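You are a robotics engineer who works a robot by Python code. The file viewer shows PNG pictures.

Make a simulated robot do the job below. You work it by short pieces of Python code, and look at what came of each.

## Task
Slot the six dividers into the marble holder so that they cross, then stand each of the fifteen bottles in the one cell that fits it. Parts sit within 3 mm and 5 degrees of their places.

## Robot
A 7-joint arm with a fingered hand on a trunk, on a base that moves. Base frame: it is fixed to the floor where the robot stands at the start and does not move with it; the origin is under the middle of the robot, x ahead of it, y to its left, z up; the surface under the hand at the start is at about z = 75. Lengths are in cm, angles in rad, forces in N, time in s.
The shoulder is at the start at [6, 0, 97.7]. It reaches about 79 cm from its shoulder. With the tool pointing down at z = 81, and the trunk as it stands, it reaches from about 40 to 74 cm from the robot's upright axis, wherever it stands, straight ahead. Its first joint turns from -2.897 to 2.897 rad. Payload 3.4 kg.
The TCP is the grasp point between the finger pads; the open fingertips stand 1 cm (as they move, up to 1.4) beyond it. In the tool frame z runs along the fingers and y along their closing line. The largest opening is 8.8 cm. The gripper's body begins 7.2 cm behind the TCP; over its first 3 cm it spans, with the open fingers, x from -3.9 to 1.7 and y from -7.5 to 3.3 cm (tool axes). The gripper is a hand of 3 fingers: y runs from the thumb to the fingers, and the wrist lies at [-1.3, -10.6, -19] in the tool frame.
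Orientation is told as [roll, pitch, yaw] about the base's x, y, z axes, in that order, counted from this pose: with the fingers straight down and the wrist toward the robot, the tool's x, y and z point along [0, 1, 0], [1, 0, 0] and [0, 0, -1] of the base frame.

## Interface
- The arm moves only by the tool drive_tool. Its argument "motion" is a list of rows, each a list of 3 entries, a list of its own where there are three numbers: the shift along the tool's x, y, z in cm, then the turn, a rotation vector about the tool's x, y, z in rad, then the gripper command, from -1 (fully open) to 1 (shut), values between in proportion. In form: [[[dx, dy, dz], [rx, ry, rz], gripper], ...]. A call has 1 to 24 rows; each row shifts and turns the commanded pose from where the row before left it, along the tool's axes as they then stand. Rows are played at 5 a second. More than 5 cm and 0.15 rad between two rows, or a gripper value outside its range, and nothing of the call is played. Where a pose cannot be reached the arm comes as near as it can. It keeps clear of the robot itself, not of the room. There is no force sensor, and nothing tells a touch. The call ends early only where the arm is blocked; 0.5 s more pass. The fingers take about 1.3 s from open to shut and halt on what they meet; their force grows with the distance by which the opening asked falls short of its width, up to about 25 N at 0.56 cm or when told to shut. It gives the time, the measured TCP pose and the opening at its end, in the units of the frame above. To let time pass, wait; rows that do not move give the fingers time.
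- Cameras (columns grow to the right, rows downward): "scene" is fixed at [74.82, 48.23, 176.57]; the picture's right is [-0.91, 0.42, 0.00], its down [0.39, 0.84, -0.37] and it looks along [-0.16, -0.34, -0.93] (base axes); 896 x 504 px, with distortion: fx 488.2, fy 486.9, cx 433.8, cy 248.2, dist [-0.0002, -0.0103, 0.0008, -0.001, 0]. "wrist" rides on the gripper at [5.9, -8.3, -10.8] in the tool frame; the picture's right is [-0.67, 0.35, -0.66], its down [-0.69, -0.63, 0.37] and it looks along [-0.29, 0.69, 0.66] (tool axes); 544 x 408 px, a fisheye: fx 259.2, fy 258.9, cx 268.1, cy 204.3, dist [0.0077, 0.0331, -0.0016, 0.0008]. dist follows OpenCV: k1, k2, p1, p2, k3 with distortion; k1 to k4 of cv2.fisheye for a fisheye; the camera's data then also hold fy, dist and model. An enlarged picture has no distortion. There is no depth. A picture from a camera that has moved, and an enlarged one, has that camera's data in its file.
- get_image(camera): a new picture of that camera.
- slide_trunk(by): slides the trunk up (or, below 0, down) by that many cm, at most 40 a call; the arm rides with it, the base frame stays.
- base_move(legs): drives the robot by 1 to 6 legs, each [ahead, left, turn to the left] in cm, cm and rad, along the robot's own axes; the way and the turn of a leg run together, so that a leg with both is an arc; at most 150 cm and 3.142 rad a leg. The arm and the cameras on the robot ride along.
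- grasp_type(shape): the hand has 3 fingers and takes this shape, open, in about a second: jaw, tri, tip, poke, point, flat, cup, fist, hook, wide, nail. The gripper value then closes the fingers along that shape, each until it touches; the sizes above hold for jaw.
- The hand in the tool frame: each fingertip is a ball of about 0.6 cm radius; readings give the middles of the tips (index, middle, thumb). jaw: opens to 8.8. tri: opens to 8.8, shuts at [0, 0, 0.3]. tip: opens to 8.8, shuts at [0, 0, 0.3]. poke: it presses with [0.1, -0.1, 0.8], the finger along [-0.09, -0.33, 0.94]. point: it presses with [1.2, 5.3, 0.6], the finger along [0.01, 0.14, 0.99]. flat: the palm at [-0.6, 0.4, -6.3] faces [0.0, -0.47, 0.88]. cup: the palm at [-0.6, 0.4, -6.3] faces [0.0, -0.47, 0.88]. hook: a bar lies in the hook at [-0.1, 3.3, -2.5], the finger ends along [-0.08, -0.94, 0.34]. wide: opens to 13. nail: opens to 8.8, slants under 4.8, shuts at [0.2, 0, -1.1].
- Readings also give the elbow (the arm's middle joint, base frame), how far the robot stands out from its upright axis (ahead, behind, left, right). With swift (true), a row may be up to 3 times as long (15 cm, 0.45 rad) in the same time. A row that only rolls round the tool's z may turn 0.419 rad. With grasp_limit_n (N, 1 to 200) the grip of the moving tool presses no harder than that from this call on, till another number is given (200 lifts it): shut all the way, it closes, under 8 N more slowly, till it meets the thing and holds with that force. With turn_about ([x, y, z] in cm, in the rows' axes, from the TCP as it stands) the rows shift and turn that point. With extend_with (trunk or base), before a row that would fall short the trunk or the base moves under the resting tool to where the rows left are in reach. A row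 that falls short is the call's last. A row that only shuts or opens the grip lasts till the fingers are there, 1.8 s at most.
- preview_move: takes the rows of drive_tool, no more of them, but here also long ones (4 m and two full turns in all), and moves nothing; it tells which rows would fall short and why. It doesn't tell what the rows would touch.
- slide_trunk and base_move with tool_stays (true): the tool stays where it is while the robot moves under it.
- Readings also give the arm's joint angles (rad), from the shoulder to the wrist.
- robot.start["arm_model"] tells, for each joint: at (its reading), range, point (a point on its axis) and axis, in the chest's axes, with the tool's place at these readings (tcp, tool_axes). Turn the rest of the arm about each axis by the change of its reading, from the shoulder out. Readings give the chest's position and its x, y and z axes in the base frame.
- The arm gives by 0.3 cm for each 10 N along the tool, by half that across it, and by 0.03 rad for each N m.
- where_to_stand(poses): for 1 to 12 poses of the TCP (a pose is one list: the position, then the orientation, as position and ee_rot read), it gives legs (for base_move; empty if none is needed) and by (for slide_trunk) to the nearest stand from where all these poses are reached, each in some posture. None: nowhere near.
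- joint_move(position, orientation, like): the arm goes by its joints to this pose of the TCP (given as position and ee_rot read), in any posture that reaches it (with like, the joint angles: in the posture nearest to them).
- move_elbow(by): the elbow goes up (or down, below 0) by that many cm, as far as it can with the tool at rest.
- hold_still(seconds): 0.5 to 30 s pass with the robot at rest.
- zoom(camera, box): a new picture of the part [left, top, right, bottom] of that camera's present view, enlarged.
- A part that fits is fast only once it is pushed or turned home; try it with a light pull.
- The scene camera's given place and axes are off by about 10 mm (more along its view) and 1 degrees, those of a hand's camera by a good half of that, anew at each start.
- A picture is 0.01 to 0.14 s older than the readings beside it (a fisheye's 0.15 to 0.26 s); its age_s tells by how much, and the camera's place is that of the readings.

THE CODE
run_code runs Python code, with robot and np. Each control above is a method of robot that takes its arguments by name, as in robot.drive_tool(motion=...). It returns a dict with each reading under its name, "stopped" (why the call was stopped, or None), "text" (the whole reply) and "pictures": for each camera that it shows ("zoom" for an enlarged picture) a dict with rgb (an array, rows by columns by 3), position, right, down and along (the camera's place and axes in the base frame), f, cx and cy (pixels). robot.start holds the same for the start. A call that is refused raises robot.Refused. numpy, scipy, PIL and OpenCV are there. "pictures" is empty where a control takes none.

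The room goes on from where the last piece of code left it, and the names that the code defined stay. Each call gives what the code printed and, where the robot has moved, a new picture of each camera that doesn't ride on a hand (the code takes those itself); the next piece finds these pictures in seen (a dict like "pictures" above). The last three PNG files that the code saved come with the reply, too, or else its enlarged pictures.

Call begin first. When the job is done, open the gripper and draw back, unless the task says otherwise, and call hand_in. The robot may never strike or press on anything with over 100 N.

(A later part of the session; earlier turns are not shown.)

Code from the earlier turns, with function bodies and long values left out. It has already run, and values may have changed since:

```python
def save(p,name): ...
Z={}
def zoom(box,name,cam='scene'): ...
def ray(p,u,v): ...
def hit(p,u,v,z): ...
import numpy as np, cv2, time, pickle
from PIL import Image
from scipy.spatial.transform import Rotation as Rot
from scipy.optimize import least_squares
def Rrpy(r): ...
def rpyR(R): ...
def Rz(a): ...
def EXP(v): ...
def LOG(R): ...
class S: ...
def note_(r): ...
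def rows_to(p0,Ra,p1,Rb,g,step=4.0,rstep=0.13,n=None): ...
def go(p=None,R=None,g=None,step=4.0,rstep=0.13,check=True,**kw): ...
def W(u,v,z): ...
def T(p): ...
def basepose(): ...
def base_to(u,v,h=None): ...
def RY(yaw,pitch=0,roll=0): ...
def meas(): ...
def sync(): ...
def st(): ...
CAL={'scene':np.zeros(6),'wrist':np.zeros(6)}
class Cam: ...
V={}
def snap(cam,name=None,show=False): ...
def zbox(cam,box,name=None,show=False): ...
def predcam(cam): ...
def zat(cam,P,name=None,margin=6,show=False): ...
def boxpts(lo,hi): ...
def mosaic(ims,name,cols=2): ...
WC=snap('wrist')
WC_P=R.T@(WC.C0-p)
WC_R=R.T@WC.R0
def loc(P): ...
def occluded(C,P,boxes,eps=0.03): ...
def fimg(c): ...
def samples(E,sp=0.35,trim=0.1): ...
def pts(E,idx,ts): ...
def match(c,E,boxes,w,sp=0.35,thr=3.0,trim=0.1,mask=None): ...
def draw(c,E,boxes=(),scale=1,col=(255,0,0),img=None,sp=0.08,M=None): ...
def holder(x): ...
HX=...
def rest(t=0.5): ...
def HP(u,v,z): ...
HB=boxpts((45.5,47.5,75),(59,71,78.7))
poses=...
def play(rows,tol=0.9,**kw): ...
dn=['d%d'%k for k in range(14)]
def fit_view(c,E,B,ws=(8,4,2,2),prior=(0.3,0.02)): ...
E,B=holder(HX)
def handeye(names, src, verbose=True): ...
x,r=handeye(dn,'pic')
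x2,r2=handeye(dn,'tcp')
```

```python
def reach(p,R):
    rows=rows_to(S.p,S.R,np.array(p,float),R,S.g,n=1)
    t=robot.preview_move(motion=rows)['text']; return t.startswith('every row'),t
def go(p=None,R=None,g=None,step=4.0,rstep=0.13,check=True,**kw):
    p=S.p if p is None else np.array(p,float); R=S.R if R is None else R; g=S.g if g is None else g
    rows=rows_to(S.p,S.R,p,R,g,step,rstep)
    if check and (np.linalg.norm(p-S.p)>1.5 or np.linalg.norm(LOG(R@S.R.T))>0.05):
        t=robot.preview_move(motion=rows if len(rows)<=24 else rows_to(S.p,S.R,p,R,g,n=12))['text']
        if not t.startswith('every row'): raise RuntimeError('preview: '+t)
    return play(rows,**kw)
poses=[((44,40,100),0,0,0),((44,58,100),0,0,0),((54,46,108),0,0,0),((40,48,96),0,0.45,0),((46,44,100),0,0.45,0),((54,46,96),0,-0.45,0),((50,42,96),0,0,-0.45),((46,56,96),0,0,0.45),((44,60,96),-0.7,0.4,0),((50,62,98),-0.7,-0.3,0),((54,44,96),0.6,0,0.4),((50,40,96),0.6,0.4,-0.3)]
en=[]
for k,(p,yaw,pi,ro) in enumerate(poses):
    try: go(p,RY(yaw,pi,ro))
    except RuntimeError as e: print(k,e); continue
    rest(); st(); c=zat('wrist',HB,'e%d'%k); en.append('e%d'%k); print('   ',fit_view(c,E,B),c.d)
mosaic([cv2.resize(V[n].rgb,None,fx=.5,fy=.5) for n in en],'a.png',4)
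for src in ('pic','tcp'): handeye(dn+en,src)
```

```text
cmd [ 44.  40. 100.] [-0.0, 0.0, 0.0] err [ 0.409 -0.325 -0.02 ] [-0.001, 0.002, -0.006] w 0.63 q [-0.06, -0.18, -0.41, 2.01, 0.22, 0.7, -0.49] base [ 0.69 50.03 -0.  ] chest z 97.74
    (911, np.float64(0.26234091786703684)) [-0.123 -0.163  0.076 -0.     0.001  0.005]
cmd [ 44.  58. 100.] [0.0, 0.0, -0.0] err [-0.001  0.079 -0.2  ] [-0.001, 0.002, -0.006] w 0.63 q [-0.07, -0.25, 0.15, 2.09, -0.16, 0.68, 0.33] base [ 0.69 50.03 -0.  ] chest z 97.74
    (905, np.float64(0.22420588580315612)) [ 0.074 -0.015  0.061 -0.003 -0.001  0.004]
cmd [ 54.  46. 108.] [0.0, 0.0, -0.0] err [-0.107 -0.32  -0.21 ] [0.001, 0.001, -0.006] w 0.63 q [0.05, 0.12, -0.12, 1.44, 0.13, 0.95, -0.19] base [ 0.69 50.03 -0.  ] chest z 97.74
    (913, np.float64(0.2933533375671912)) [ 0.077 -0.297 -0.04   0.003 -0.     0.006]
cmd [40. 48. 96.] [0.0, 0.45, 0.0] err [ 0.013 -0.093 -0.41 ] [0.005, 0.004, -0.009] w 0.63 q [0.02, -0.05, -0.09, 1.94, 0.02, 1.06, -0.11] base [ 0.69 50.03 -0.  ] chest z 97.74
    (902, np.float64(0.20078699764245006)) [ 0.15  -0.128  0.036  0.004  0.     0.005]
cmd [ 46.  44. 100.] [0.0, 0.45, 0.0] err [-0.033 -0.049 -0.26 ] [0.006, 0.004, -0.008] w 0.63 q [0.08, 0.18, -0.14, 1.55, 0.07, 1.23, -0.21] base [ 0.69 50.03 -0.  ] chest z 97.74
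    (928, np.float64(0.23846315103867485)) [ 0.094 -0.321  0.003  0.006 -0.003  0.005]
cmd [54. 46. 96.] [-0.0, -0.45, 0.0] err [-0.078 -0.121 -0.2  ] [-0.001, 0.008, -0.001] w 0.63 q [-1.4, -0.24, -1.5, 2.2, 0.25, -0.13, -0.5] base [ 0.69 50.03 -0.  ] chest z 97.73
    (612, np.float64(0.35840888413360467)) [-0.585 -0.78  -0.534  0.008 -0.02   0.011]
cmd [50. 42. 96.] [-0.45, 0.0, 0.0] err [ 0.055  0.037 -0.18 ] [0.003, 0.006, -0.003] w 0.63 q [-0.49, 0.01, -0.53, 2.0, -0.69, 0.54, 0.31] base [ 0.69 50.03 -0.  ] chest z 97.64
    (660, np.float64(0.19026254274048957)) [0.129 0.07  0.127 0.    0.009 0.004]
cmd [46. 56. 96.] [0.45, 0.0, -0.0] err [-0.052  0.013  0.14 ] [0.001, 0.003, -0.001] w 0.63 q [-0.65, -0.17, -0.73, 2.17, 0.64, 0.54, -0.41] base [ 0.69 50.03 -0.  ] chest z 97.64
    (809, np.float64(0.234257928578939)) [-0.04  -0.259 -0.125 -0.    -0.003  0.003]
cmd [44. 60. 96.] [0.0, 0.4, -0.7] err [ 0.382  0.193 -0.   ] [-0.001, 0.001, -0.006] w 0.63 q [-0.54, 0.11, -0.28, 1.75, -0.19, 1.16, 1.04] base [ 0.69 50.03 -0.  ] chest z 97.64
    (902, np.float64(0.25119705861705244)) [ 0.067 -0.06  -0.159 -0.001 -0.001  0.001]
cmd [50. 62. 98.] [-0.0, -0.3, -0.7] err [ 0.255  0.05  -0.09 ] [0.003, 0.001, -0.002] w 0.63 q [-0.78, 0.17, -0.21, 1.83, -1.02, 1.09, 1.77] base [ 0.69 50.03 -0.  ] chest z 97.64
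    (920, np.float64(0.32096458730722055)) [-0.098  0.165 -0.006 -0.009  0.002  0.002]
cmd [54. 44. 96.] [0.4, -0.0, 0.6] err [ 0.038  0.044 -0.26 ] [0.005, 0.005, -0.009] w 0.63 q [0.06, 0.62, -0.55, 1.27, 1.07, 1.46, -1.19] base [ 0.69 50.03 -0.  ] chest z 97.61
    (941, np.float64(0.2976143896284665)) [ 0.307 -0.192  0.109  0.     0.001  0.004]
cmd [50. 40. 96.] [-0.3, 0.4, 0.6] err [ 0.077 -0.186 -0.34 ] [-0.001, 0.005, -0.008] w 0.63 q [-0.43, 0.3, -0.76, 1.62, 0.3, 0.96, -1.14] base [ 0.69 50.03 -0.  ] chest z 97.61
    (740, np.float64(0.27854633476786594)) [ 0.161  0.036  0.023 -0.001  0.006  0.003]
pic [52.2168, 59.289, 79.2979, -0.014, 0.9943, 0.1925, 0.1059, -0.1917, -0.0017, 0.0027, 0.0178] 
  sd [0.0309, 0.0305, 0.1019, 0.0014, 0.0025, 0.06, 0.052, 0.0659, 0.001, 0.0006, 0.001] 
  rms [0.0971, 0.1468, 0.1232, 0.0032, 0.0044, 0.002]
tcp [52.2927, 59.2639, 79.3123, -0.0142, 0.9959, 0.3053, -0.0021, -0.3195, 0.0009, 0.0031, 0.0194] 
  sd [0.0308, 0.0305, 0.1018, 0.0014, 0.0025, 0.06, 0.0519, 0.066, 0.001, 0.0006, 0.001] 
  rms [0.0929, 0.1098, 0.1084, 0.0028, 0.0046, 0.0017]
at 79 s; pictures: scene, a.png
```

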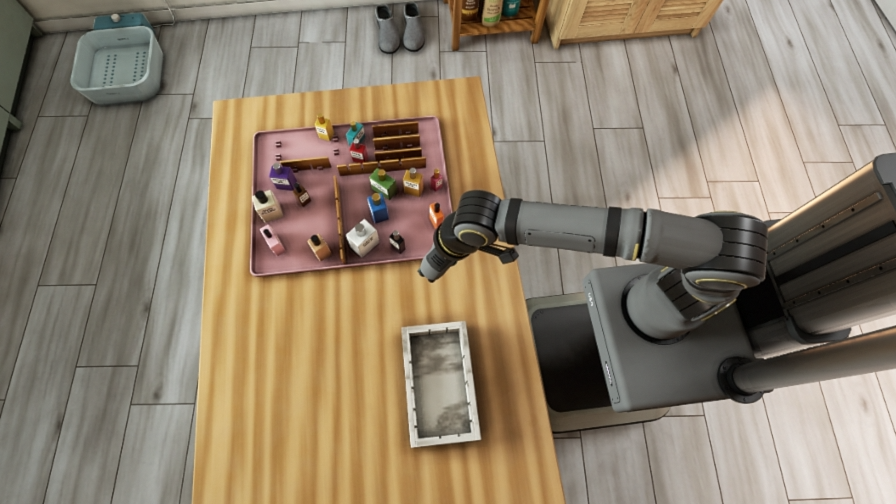

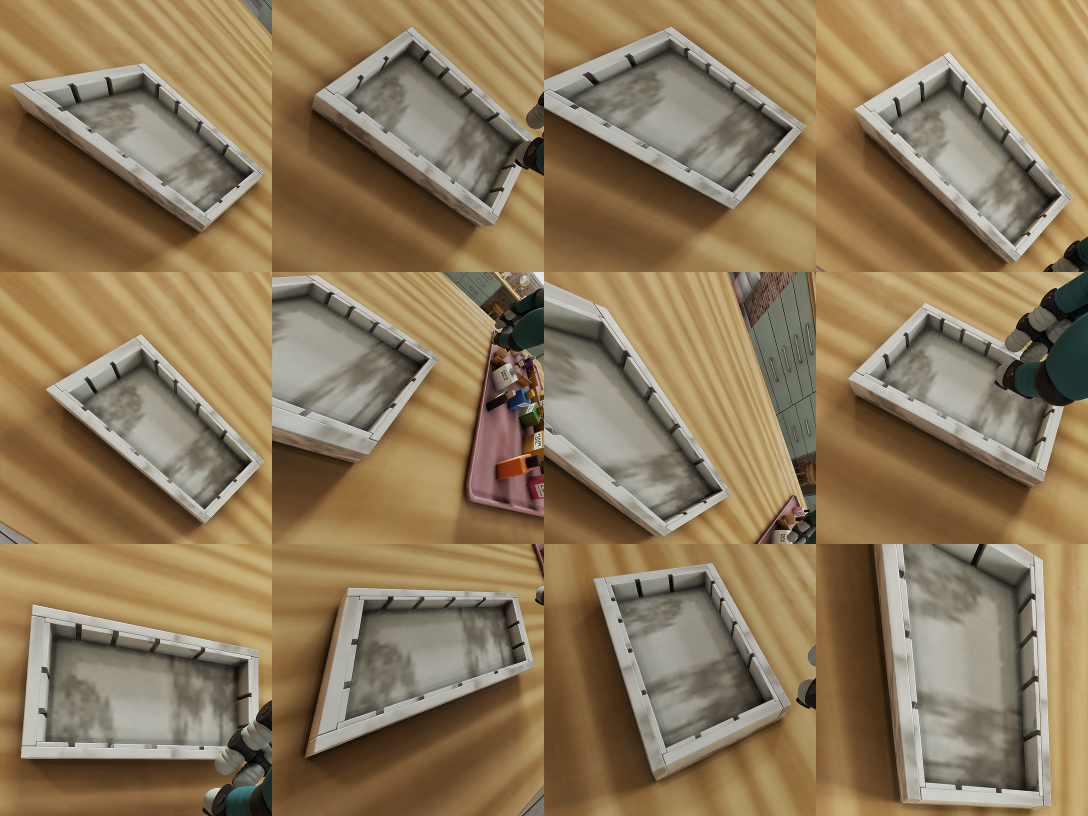

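```python
en2=[n for n in en if n!='e5']
x,r=handeye(dn+en2,'pic'); x2,r2=handeye(dn+en2,'tcp'); print(np.c_[r[:,:3],r2[:,:3],r[:,3:]][14:])
go((50,46,98),RY(0)); rest()
c=zbox('wrist',[215,195,315,295],'tips'); 
def tipsW():
    p,R=meas(); return p+np.array(S.last['fingertips'])@R.T
def drawtips(c,im=None,cal=None,scale=1,rad=0.6):
    im=cv2.resize(c.rgb,None,fx=scale,fy=scale,interpolation=cv2.INTER_CUBIC) if im is None else im
    P=tipsW(); C,R=c.pose(cal)
    for q in P:
        d=(q-C)/np.linalg.norm(q-C); a=np.cross(d,[0,0,1]); a/=np.linalg.norm(a); b=np.cross(d,a); t=np.linspace(0,6.28,60)
        uv=(c.proj(q+rad*(np.outer(np.cos(t),a)+np.outer(np.sin(t),b)),cal)+.5)*scale-.5
        for k in uv.round().astype(int):
            if 0<=k[0]<im.shape[1] and 0<=k[1]<im.shape[0]: im[k[1],k[0]]=(255,0,0)
    return im
mosaic([drawtips(c),drawtips(c,cal=x[5:11])],'a.png')
c2=zat('scene',boxpts((45,42,96),(55,50,104)),'stips'); Image.fromarray(drawtips(c2)).save('b.png')
```

```text
pic [52.2109, 59.2553, 79.1587, -0.0106, 0.9935, 0.1494, 0.1583, -0.0484, -0.0004, 0.0014, 0.0149] 
  sd [0.0313, 0.0307, 0.1065, 0.0015, 0.0025, 0.0642, 0.0532, 0.0711, 0.001, 0.0006, 0.0011] 
  rms [0.0671, 0.0767, 0.084, 0.0021, 0.0017, 0.0012]
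tcp [52.2944, 59.2351, 79.24, -0.0109, 0.9951, 0.3039, 0.0282, -0.2231, 0.0021, 0.0018, 0.0166] 
  sd [0.0313, 0.0307, 0.1064, 0.0015, 0.0025, 0.0642, 0.0531, 0.0711, 0.001, 0.0006, 0.0011] 
  rms [0.0823, 0.0555, 0.0604, 0.0018, 0.0015, 0.0009]
[[-0.042 -0.009  0.033 -0.077  0.04  -0.072  0.001  0.     0.001]
 [ 0.023  0.017  0.019 -0.08   0.061  0.024 -0.002 -0.002 -0.001]
 [ 0.053 -0.111 -0.135  0.04  -0.11   0.     0.004 -0.001  0.002]
 [ 0.015 -0.013  0.069  0.001 -0.006  0.022  0.    -0.001  0.001]
 [-0.051 -0.138  0.009 -0.119  0.042 -0.016  0.002 -0.003  0.001]
 [ 0.123  0.044  0.059 -0.072  0.037  0.037  0.001  0.003  0.001]
 [-0.051 -0.034 -0.008  0.108 -0.001 -0.088  0.001  0.001 -0.   ]
 [ 0.005  0.091 -0.14  -0.103  0.016  0.003 -0.004  0.    -0.002]
 [-0.027  0.117 -0.019  0.065  0.078 -0.067 -0.006 -0.002 -0.002]
 [ 0.16   0.098  0.212  0.076 -0.088  0.103 -0.001  0.005  0.001]
 [ 0.014 -0.026  0.004 -0.025  0.098  0.106 -0.001  0.001  0.   ]]
at 82 s; pictures: scene, a.png, b.png
```

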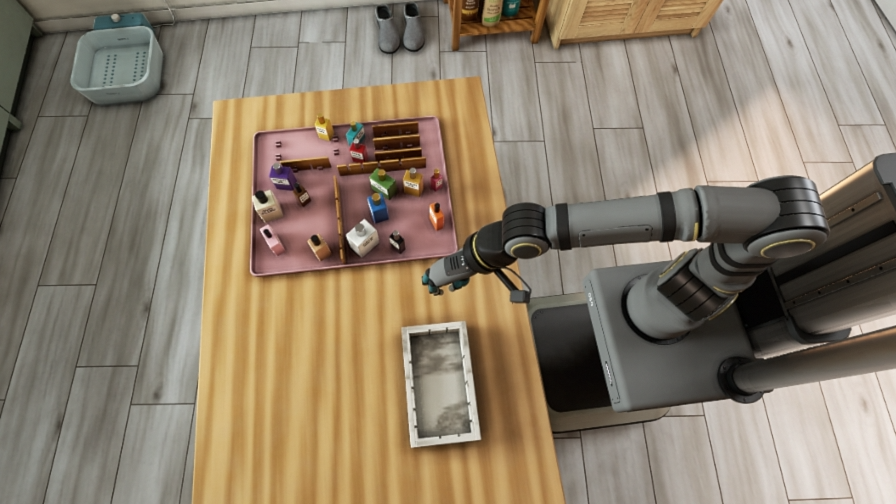

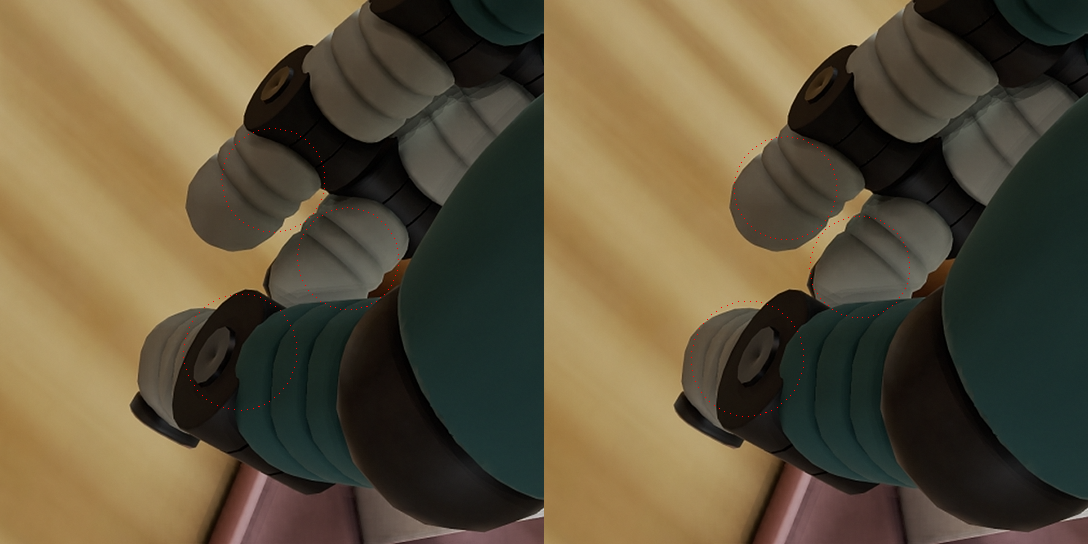

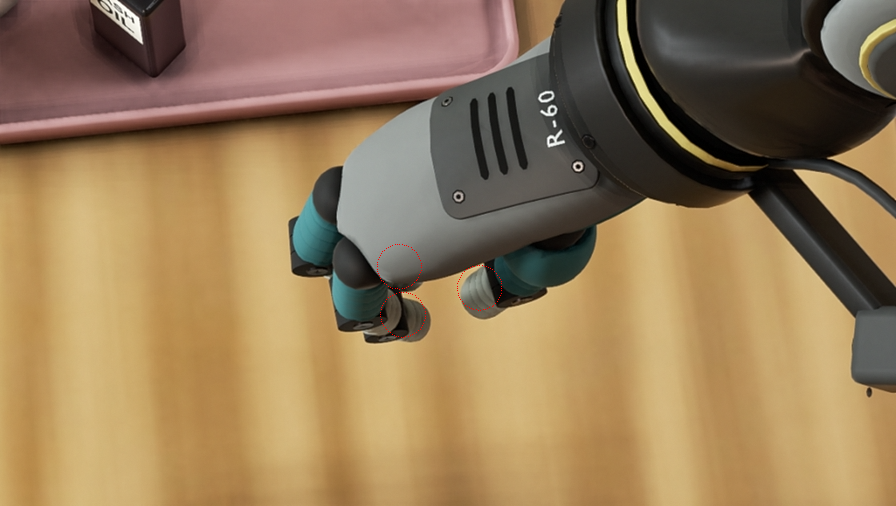

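```python
allw=dn+en2
WC_P=np.mean([V[n].tool[1].T@(V[n].C0-V[n].tool[0]) for n in allw],0)
WC_R=Rot.from_matrix([V[n].tool[1].T@V[n].R0 for n in allw]).mean().as_matrix(); print(WC_P,WC_R.T)
def fuse(c):
    if c.kind!='wrist' or hasattr(c,'fused'): return
    old=c.pose()
    Rt=c.R0@WC_R.T; Rf=c.tool[1]@EXP(0.5*LOG(c.tool[1].T@Rt)); pt=c.C0-Rf@WC_P; pf=(pt+c.tool[0])/2
    c.fused=(pf,Rf); c.C0=pf+Rf@WC_P; c.R0=Rf@WC_R
    if np.any(c.d): setpose(c,*old)
def setpose(c,C,R):
    C1,R1=c.pose(d=np.zeros(6)); c.d=np.r_[C-C1,LOG(R@R1.T)]
for n in allw: fuse(V[n])
x,r=handeye(allw,'pic')
# move everything to the new gauge
old={n:V[n].pose() for n in allw+['sh1','sh2']}; Rh=Rz(HX[2]); oh=np.array([HX[0],HX[1],HX[5]]); k=x[4]
CAL['wrist']=x[5:11].copy()
for n in allw: setpose(V[n],x[:3]+k*Rz(x[3])@Rh.T@(old[n][0]-oh),Rz(x[3])@Rh.T@old[n][1])
C=x[:3]+k*Rz(x[3])@Rh.T@(old['sh1'][0]-oh); R=Rz(x[3])@Rh.T@old['sh1'][1]
CAL['scene']=np.r_[V['sh1'].R0.T@(C-V['sh1'].C0),LOG(V['sh1'].R0.T@R)]
H=HX.copy(); H[:2]=x[:2]; H[2]=x[3]
for i in (3,4,6,7,11,12,13,14,15,16,17): H[i]*=k
for i in (5,8,9,10): H[i]=x[2]+k*(HX[i]-HX[5])
HX=H; print(HX,CAL)
_init=Cam.__init__
def init2(s,p,kind): _init(s,p,kind); fuse(s)
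Cam.__init__=init2
E,B=holder(HX)
base_to(4,15,0); st()
go((48,38,100),RY(0.5)); rest(); c=zat('wrist',HB,'f0'); print(fit_view(c,E,B),c.d)
go((50,36,95),RY(0.9)); rest(); c=zat('wrist',HB,'f1'); print(fit_view(c,E,B),c.d); st()
```

```text
[  5.911  -8.319 -10.803] [[-0.67   0.348 -0.656]
 [-0.685 -0.63   0.366]
 [-0.286  0.694  0.66 ]]
pic [52.2515, 59.2452, 79.1971, -0.0107, 0.9943, 0.199, 0.1332, -0.077, -0.0004, 0.0015, 0.015] 
  sd [0.0313, 0.0307, 0.1064, 0.0015, 0.0025, 0.0642, 0.0532, 0.0711, 0.001, 0.0006, 0.0011] 
  rms [0.0616, 0.0563, 0.0615, 0.0018, 0.0014, 0.0008]
[52.251 59.245 -0.011  6.625 11.465 79.197  0.972  0.402 79.188 76.262 76.236  0.516 -2.643  0.945 -4.286  0.706  4.696  7.889] {'scene': array([ 0.914,  1.019, -1.83 ,  0.003,  0.006, -0.004]), 'wrist': array([ 0.199,  0.133, -0.077, -0.   ,  0.001,  0.015])}
base [ 4.15  14.561  0.004]
cmd [53.421 10.344 97.95 ] [-0.001, 0.004, -0.007] err [0. 0. 0.] [0.0, 0.0, 0.0] w 0.63 q [-0.62, -0.02, -0.78, 1.92, 0.13, 0.61, -0.24] base [ 4.15 14.56  0.  ] chest z 97.61
(901, np.float64(0.1971461247776331)) [-0.067  0.109  0.047 -0.001  0.002 -0.   ]
(886, np.float64(0.24770613477085157)) [ 0.083  0.01   0.102 -0.002  0.001  0.001]
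cmd [50. 36. 95.] [0.0, 0.0, 0.9] err [-0.036  0.136 -0.21 ] [0.003, 0.0, 0.002] w 0.63 q [-0.68, 0.14, -0.36, 1.85, 0.62, 0.69, -0.96] base [ 4.15 14.58  0.  ] chest z 97.61
at 89 s; pictures: scene, 159_zoom.png, 163_zoom.png
```

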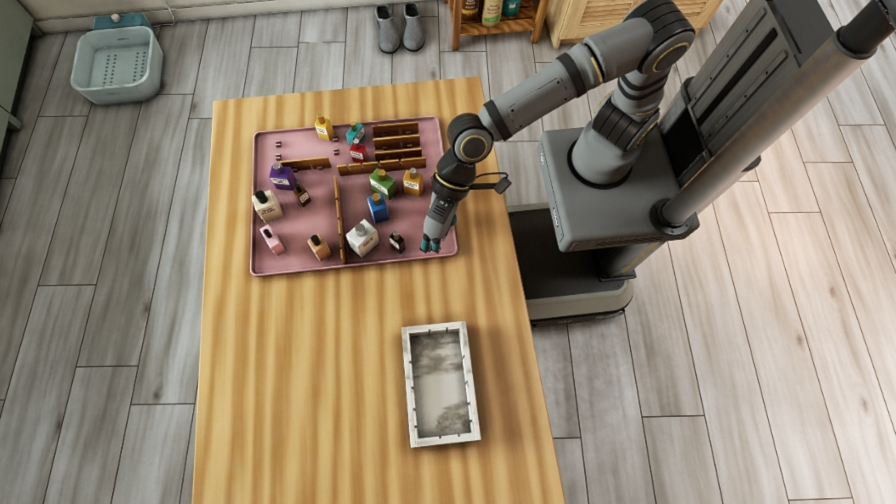

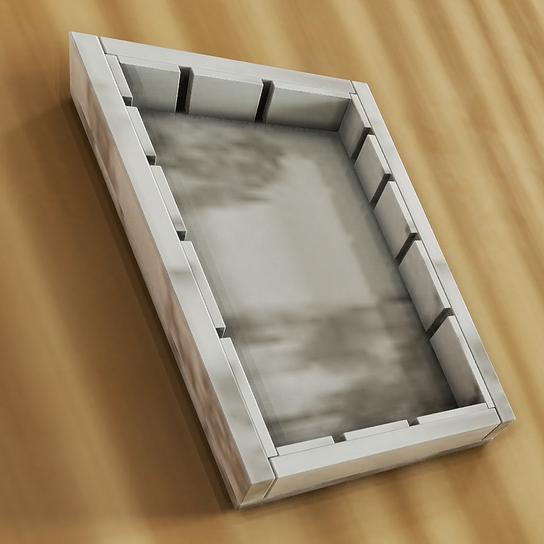

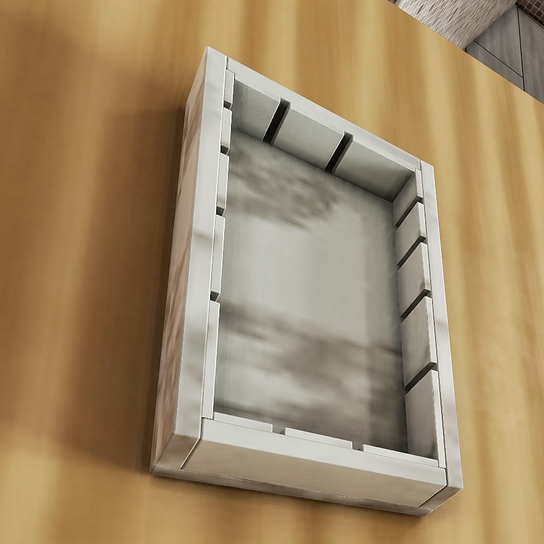

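```python
for n in ('t1','t2','t3','t4'): V[n]=Cam(Z[n],'scene')
regs={'a':boxpts((46,-6,76),(66,12,82)),'b':boxpts((46,10,76),(70,31,83)),'c':boxpts((64,-6,76),(90,14,83)),'d':boxpts((68,10,76),(91,31,83))}
poses=[((50,14,98),0.4,'bd'),((50,-6,98),0.4,'abcd'),((60,-12,97),1.0,'abcd'),((66,6,98),0.2,'d'),((66,-8,98),0.2,'cd'),((46,2,98),-0.6,'ac'),((50,20,98),-1.2,'abc'),((54,36,98),-1.3,'bd')]
gn=[]
for k,(p,yaw,rs) in enumerate(poses):
    try: go(p,RY(yaw))
    except RuntimeError as e: print(k,e); continue
    rest(); st()
    for r_ in rs: n='g%d%s'%(k,r_); zat('wrist',regs[r_],n,margin=0); gn.append(n)
print(gn)
mosaic([cv2.resize(V[n].rgb,None,fx=.5,fy=.5) for n in gn],'a.png',5)
```

```text
cmd [50. 14. 98.] [0.0, 0.0, 0.4] err [-0.043  0.114  0.01 ] [0.005, 0.002, 0.006] w 0.63 q [-0.42, -0.11, -0.57, 2.0, 0.42, 0.73, -0.82] base [ 4.15 14.58  0.  ] chest z 97.61
cmd [50. -6. 98.] [0.0, 0.0, 0.4] err [-0.05  0.09 -0.24] [0.003, 0.001, 0.0] w 0.63 q [-0.04, 0.35, -0.9, 1.62, 0.95, 1.21, -1.51] base [ 4.15 14.58  0.  ] chest z 97.64
2 preview: would fall short: row 5 (row 5: the arm is stretched; short by 2.4 cm and 0.122 rad; no clear posture reaches the last pose from here; it does with the base 7.1 cm ahead and -7.1 to the left; it does with the tool turned by [-0.401, -0.332, 0.0] rad about the base axes; with extend_with the robot looks for a place from which the rows are in reach)
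fingertips at the last pose, as now bent (base frame): [[53.8, -29.0, 96.5], [54.7, -30.1, 96.5], [52.5, -30.7, 96.6]]
cmd [66.  6. 98.] [0.0, 0.0, 0.2] err [-0.107  0.499 -0.09 ] [-0.001, -0.001, 0.005] w 0.63 q [-0.26, 0.67, -0.84, 1.19, 0.96, 1.02, -0.87] base [ 4.15 14.58  0.  ] chest z 97.61
cmd [66. -8. 98.] [0.0, 0.0, 0.2] err [-0.17  0.18 -0.  ] [-0.001, -0.001, 0.005] w 0.63 q [0.24, 0.93, -0.77, 0.69, 1.11, 1.27, -0.96] base [ 4.15 14.58  0.  ] chest z 97.72
cmd [46.  2. 98.] [0.0, 0.0, -0.6] err [-0.064  0.152  0.28 ] [0.0, -0.001, 0.002] w 0.63 q [-1.55, 0.58, -2.13, 2.13, 0.64, 0.74, -0.24] base [ 4.15 14.58  0.  ] chest z 97.64
cmd [50. 20. 98.] [0.0, 0.0, -1.2] err [-0.097  0.009  0.34 ] [0.001, -0.004, -0.003] w 0.63 q [-1.45, 1.16, -1.88, 1.71, 0.64, 1.35, 0.83] base [ 4.15 14.58  0.  ] chest z 97.64
cmd [54. 36. 98.] [0.0, 0.0, -1.3] err [-0.118  0.06   0.17 ] [0.001, 0.0, 0.005] w 0.63 q [-1.19, 1.23, -1.71, 0.9, 0.71, 1.8, 1.34] base [ 4.15 14.58  0.  ] chest z 97.51
['g0b', 'g0d', 'g1a', 'g1b', 'g1c', 'g1d', 'g3d', 'g4c', 'g4d', 'g5a', 'g5c', 'g6a', 'g6b', 'g6c', 'g7b', 'g7d']
at 106 s; pictures: scene, a.png
```

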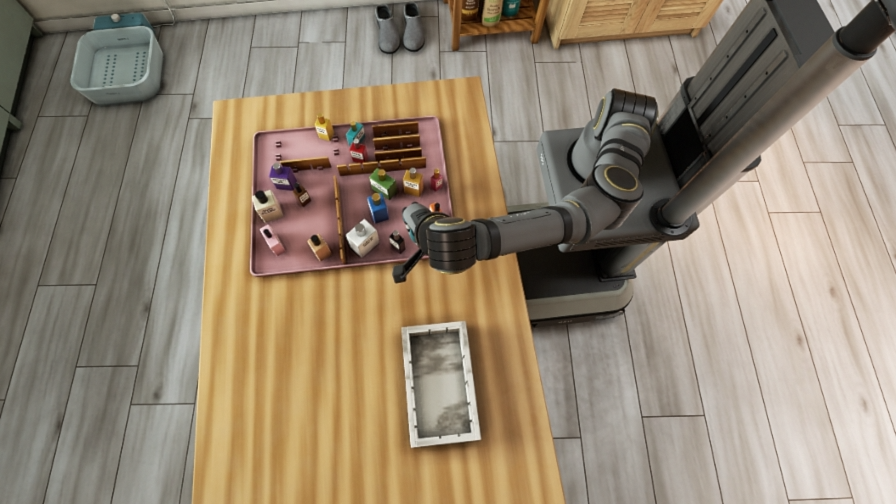

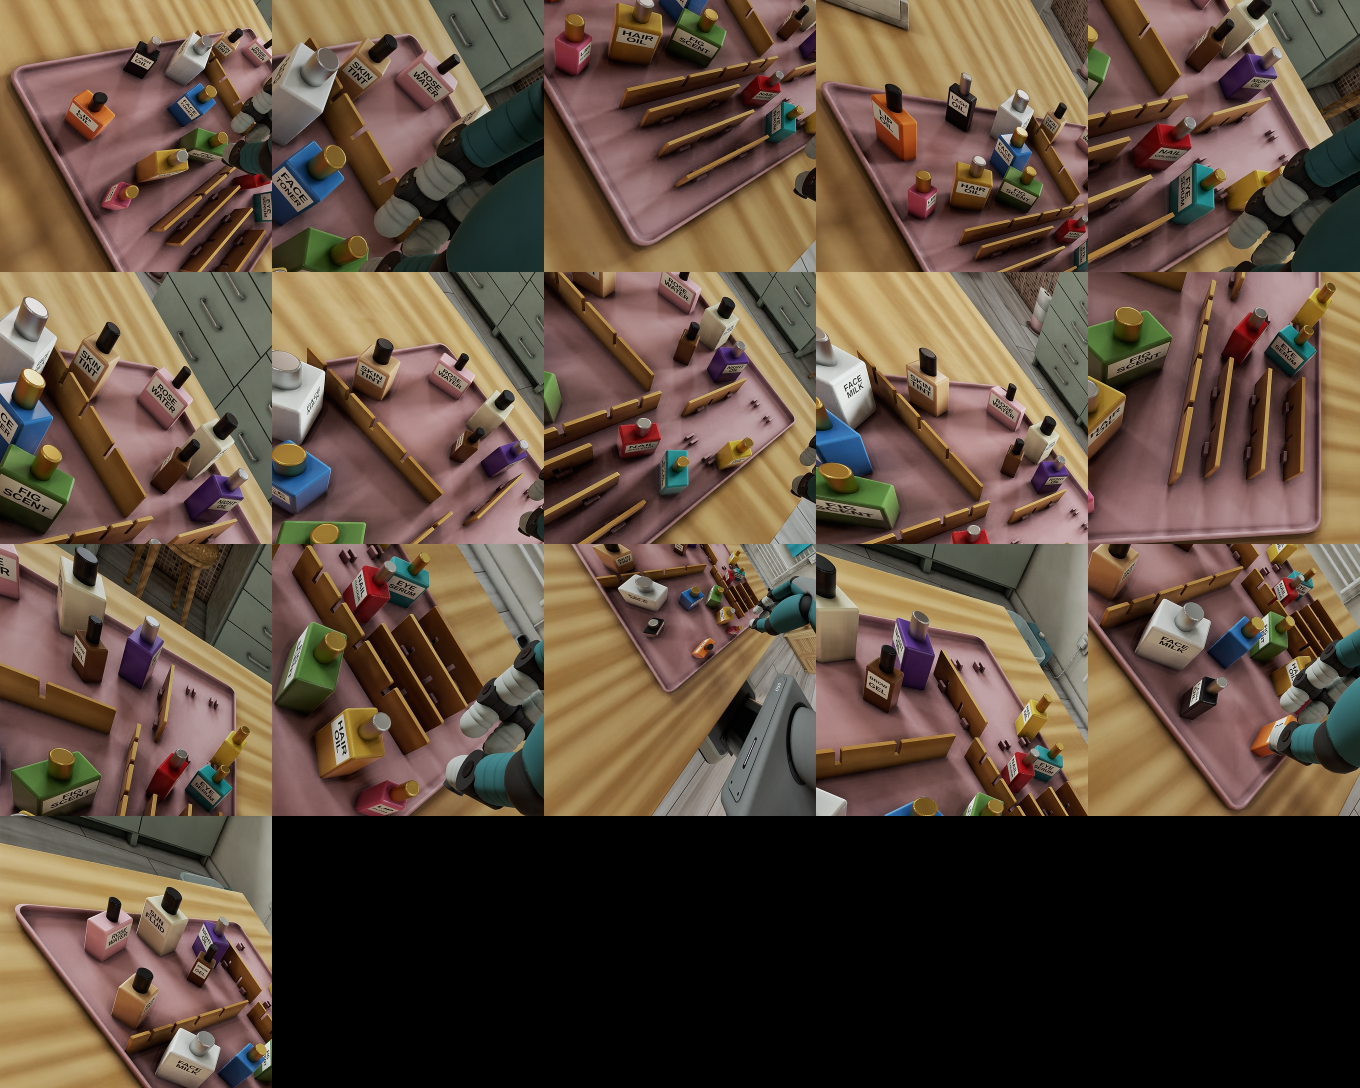

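```python
picks={
'fig':('t3',[(366,15),(452,73),(414,120),(326,56)],2,(421,168),(383,36),20),
'hair':('t3',[(500,23),(581,43),(565,84),(487,62)],2,(567,154),(533,26),16),
'gloss':('t3',[(619,60),(648,35),(675,47),(645,75)],3,(642,128),(648,27),13),
'toner':('t3',[(316,155),(386,136),(409,203),(335,224)],3,(353,281),(355,153),20),
'lipoil':('t3',[(614,190),(648,180),(683,246),(650,260)],3,(648,317),(650,193),13.5),
'milk':('t3',[(214,336),(302,262),(360,314),(272,393)],3,(288,443),(278,301),24),
'lash':('t3',[(420,344),(445,320),(493,358),(470,382)],3,(474,428),(452,326),14),
'tint':('t4',[(413,358),(467,339),(501,390),(447,414)],3,(474,465),(445,358),18),
'rose':('t4',[(196,318),(236,297),(283,381),(246,403)],3,(276,441),(224,328),14),
'sun':('t4',[(159,167),(247,138),(266,199),(180,231)],3,(219,288),(195,158),23),
'brow':('t4',[(344,146),(385,115),(408,141),(368,173)],3,(393,215),(362,115),13),
'night':('t4',[(253,25),(339,33),(324,87),(238,78)],2,(348,142),(272,25),18),
'nailoil':('t2',[(470,72),(537,88),(513,139),(446,120)],2,(538,217),(478,63),18),
'eye':('t2',[(634,178),(697,102),(735,122),(672,198)],2,(748,193),(675,110),15),
'nailcol':('t2',[(672,224),(752,243),(736,287),(655,268)],2,(749,356),(694,219),16)}
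ZT=75.9
BOT={}
for n,(vn,top,k,bot,cap,rp) in picks.items():
    c=V[vn]; b=c.hit(*bot,ZT)
    h=least_squares(lambda h:c.proj(b+[0,0,h[0]])[0]-top[k],[5.]).x[0]
    Q=np.array([c.hit(*q,ZT+h) for q in top]); ce=Q.mean(0); e1=(Q[1]-Q[0]+Q[2]-Q[3])/2; e2=(Q[3]-Q[0]+Q[2]-Q[1])/2
    if np.linalg.norm(e1)<np.linalg.norm(e2): e1,e2=e2,e1
    yaw=(np.arctan2(e1[1],e1[0])+np.pi/2)%np.pi-np.pi/2
    hc=least_squares(lambda h:c.proj(ce+[0,0,h[0]])[0]-cap,[2.]).x[0]
    BOT[n]=np.array([ce[0],ce[1],yaw,np.linalg.norm(e1),np.linalg.norm(e2),h,rp/c.f*((ce+[0,0,hc]-c.pose()[0])@c.pose()[1][:,2]),hc]); print(n,BOT[n])
DIV={}
c=V['t1']; b=c.hit(635,377,ZT); Hd=least_squares(lambda h:c.proj(b+[0,0,h[0]])[0]-(633,319),[3.]).x[0]; print('H',Hd)
for n,vn,a,b in [('LA','t1',(102,368),(633,317)),('LB','t4',(539,72),(572,452)),('S1','t1',(312,128),(586,103)),('S2','t1',(318,207),(594,183)),('S3','t1',(325,288),(605,262)),('S4','t2',(240,341),(525,315))]:
    A_=V[vn].hit(*a,ZT+Hd); B_=V[vn].hit(*b,ZT+Hd); d=B_-A_; print(n,(A_+B_)/2,np.arctan2(d[1],d[0]),np.linalg.norm(d)); DIV[n]=np.r_[((A_+B_)/2)[:2],np.arctan2(d[1],d[0])]
for uv in [(160,362),(174,360),(240,353),(255,352),(344,344),(358,343),(470,332),(485,330)]: print((V['t1'].hit(*uv,ZT+Hd)-np.r_[DIV['LA'][:2],0])@Rz(DIV['LA'][2])[:,0])
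Image.fromarray(cv2.resize(V['g1a'].rgb,None,fx=2,fy=2)).save('a.png')
```

```text
fig [59.882 13.348 -0.772  5.385  2.973  4.803  0.928  2.73 ]
hair [53.078 14.596 -0.402  3.884  2.237  6.843  0.731  2.383]
gloss [47.692 14.265  0.689  2.016  1.452  5.177  0.604  2.464]
toner [61.522 19.993 -1.375  3.666  3.413  6.216  0.896  2.554]
lipoil [48.68  23.467 -1.247  3.799  1.645  6.29   0.601  2.561]
milk [65.339 26.893  0.676  5.283  3.813  6.063  1.047  2.71 ]
lash [57.917 28.713 -0.801  2.906  1.568  5.547  0.611  2.765]
tint [74.788 28.124 -1.089  3.236  2.632  6.486  0.817  2.121]
rose [85.245 24.969 -1.105  5.186  2.01   4.889  0.647  2.465]
sun [86.235 16.703  0.285  4.288  3.65   6.224  1.08   2.6  ]
brow [78.817 14.456  0.661  2.526  1.97   4.641  0.625  2.827]
night [82.921  9.419 -0.221  4.345  3.089  5.364  0.873  2.841]
nailoil [73.061 -3.339 -0.406  2.862  2.501  5.323  0.703  2.634]
eye [65.576 -0.736  0.897  4.298  1.834  4.807  0.585  2.582]
nailcol [65.075  4.418 -0.376  3.312  2.1    4.969  0.614  2.473]
H 4.2846217107302715
LA [59.833  8.539 80.185] -3.138030149732311 20.709347397552694
LB [70.383 21.34  80.185] 1.6085672654744902 20.61210631539037
S1 [55.831 -1.733 80.185] -3.1392456894883836 11.079871189037073
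S2 [55.871  2.099 80.185] 3.137248922522098 11.019996061430717
S3 [55.832  5.87  80.185] -3.1405783409923984 11.050971976865794
S4 [77.737  5.936 80.185] 3.140667831095509 11.029612881224109
-8.110083018119997
-7.566297292214664
-5.004310939201031
-4.422802243209529
-0.9610774675227793
-0.4164958481030253
3.959768798831145
4.5493697872580094
at 106 s; pictures: a.png
```

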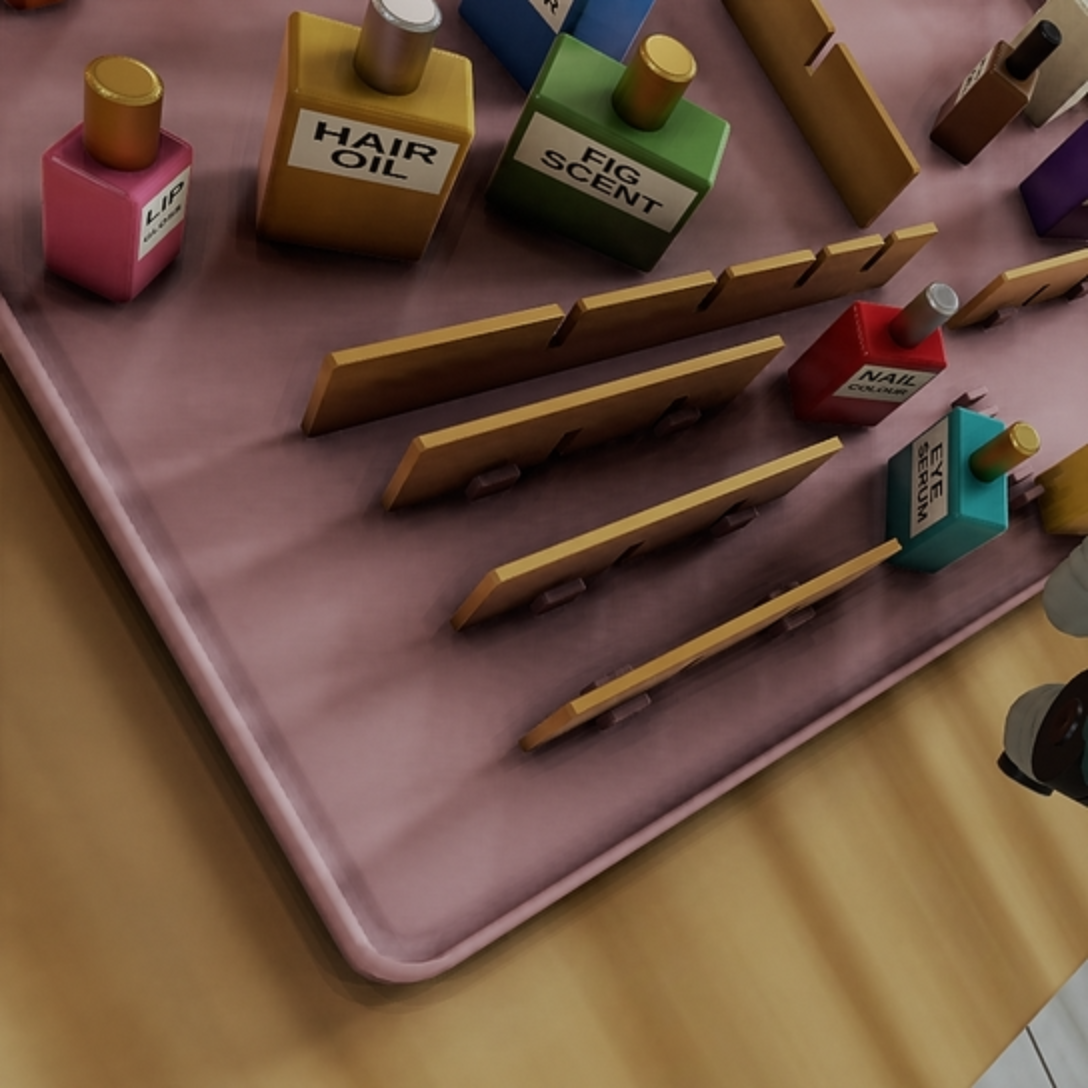

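```python
lib4=r'''
def GN(P,blocks,iters=4,free=None,cov=False):
    names=[n for n in P if free is None or n in free]; off={}; N=0
    for n in names: off[n]=N; N+=len(P[n])
    for it in range(iters):
        Hh=np.zeros((N,N)); g=np.zeros(N); cost=0
        for fn,deps,wt in blocks:
            a=[P[d] for d in deps]; r=fn(*a)
            if len(r)==0: continue
            cols=[];J=[]
            for i,d in enumerate(deps):
                if d not in off: continue
                for k in range(len(P[d])):
                    b=list(a); b[i]=a[i].copy(); b[i][k]+=1e-5; J.append((fn(*b)-r)/1e-5); cols.append(off[d]+k)
            w=np.ones(len(r)) if wt is None else wt/(1+r*r)
            cost+=(w*r*r).sum()
            if not cols: continue
            J=np.array(J); Hh[np.ix_(cols,cols)]+=(J*w)@J.T; g[cols]+=(J*w)@r
        dx=-np.linalg.solve(Hh+1e-6*np.diag(np.diag(Hh))+1e-3*np.eye(N),g)
        for n in names: P[n]=P[n]+dx[off[n]:off[n]+len(P[n])]
    if cov:
        sd=np.sqrt(np.diag(np.linalg.inv(Hh+1e-3*np.eye(N)))); return {n:sd[off[n]:off[n]+len(P[n])] for n in names}
    return cost
_BE=np.array([[(-1,-1,z),(1,-1,z)] for z in (0,1)]+[[(-1,1,z),(1,1,z)] for z in (0,1)]+[[(-1,-1,z),(-1,1,z)] for z in (0,1)]+[[(1,-1,z),(1,1,z)] for z in (0,1)]+[[(a,b,0),(a,b,1)] for a in (-1,1) for b in (-1,1)],float)
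_an=np.linspace(0,2*np.pi,17); _CI=np.stack([np.c_[np.cos(_an[:-1]),np.sin(_an[:-1]),0*_an[1:]],np.c_[np.cos(_an[1:]),np.sin(_an[1:]),0*_an[1:]]],1)*1.012
def rz(a): c,s=np.cos(a),np.sin(a); return np.array([[c,-s,0],[s,c,0],[0,0,1.]])
def bottle(o,R,dim,C):
    a,b,h,r,hc=dim
    E=[_BE*[a/2,b/2,h],_CI*r+[0,0,h+hc],_CI*r+[0,0,h]]
    cl=(C-o)@R; an=np.arctan2(cl[1],cl[0]); dd=np.arccos(min(0.99,r/np.hypot(cl[0],cl[1])))
    E.append(np.array([[(r*np.cos(an+s*dd),r*np.sin(an+s*dd),h),(r*np.cos(an+s*dd),r*np.sin(an+s*dd),h+hc)] for s in (1,-1)]))
    B=[(o+R[:,2]*h/2,R,(a/2,b/2,h/2)),(o+R[:,2]*(h+hc/2),R@rz(an),(r*0.3,r*0.97,hc/2))]
    return np.concatenate(E)@R.T+o,B
def divider(o,R,dim,up):
    L,th,H,nw,nd=dim[:5]; ns=sorted(dim[5:]); zf,zn,zo=(H,H-nd,0) if up else (0,nd,H)
    pr=[(-L/2,zo),(-L/2,zf)]
    for c in ns: pr+=[(c-nw/2,zf),(c-nw/2,zn),(c+nw/2,zn),(c+nw/2,zf)]
    pr+=[(L/2,zf),(L/2,zo)]; E=[]
    for i in range(len(pr)):
        a,b=pr[i],pr[(i+1)%len(pr)]
        for s in (-th/2,th/2): E.append(((a[0],s,a[1]),(b[0],s,b[1])))
        E.append(((a[0],-th/2,a[1]),(a[0],th/2,a[1])))
    cuts=[-L/2]+[c+k*nw/2 for c in ns for k in (-1,1)]+[L/2]
    B=[(o+R@np.array([0,0,(zo+zn)/2]),R,(L/2,th/2,abs(zo-zn)/2+0.03))]
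    for i in range(0,len(cuts),2): B.append((o+R@np.array([(cuts[i]+cuts[i+1])/2,0,H/2]),R,((cuts[i+1]-cuts[i])/2,th/2,H/2)))
    return np.array(E)@R.T+o,B
from matplotlib.path import Path as _Path
'''
try: exec(lib4)
except ImportError as e: print(e)
HANDPOLY=np.array([(232,250),(244,226),(268,202),(293,177),(345,145),(402,152),(480,205),(600,150),(600,450),(448,450),(434,342),(382,266),(300,299),(242,283)],np.float32)
def handmask(c,P,uv,poly=None):
    if c.kind!='wrist': return np.ones(len(P),bool)
    f=Cam.__new__(Cam); f.__dict__.update(WC.__dict__); f.C0,f.R0,f.d=c.C0,c.R0,c.d; q=f.proj(P)
    poly=HANDPOLY if poly is None else poly
    return np.array([cv2.pointPolygonTest(poly,(float(a),float(b)),False)<0 for a,b in q])
P={'zt':np.array([75.9]),'Ld':np.array([20.7,0.35,4.2,0.55,2.1,-7.86,-4.7,-0.7,4.28]),'Sd':np.array([11.05,0.35,4.2,0.55,2.1,-2.64,0.95]),'cs':CAL['scene'].copy()}
# local +x of a divider points to its big-cell end
P['LA']=np.array([59.83,8.54,np.pi]); P['LB']=np.array([70.38,21.34,1.6086-np.pi])
for n in ('S1','S2','S3','S4'): P[n]=np.r_[DIV[n][:2],np.pi]
for n in BOT: P[n]=BOT[n][:3].copy(); P[n+'_d']=BOT[n][3:].copy()
def objdeps(n): return [n,'zt',n+'_d' if n in BOT else ('Ld' if n[0]=='L' else 'Sd')]
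def objmodel(n,x,zt,dim,C):
    o=np.array([x[0],x[1],zt[0]])
    return bottle(o,rz(x[2]),dim,C) if n in BOT else divider(o,rz(x[2]),dim,n[0]=='L')
OBJ=list(BOT)+list(DIV)
def world(c,objs=None):
    C=c.pose()[0]; return {n:objmodel(n,*[P[d] for d in objdeps(n)],C) for n in (objs or OBJ)}
def overlay(c,scale=1,objs=None):
    Wm=world(c,objs); return draw(c,np.concatenate([e for e,b in Wm.values()]),[b for e,bs in Wm.values() for b in bs],scale)
Image.fromarray(overlay(V['g1a'],2)).save('a.png'); Image.fromarray(overlay(V['g7d'],2)).save('b.png'); Image.fromarray(overlay(V['t1'],1)).save('c.png')
```

```text
No module named 'matplotlib'
at 106 s; pictures: a.png, b.png, c.png
```

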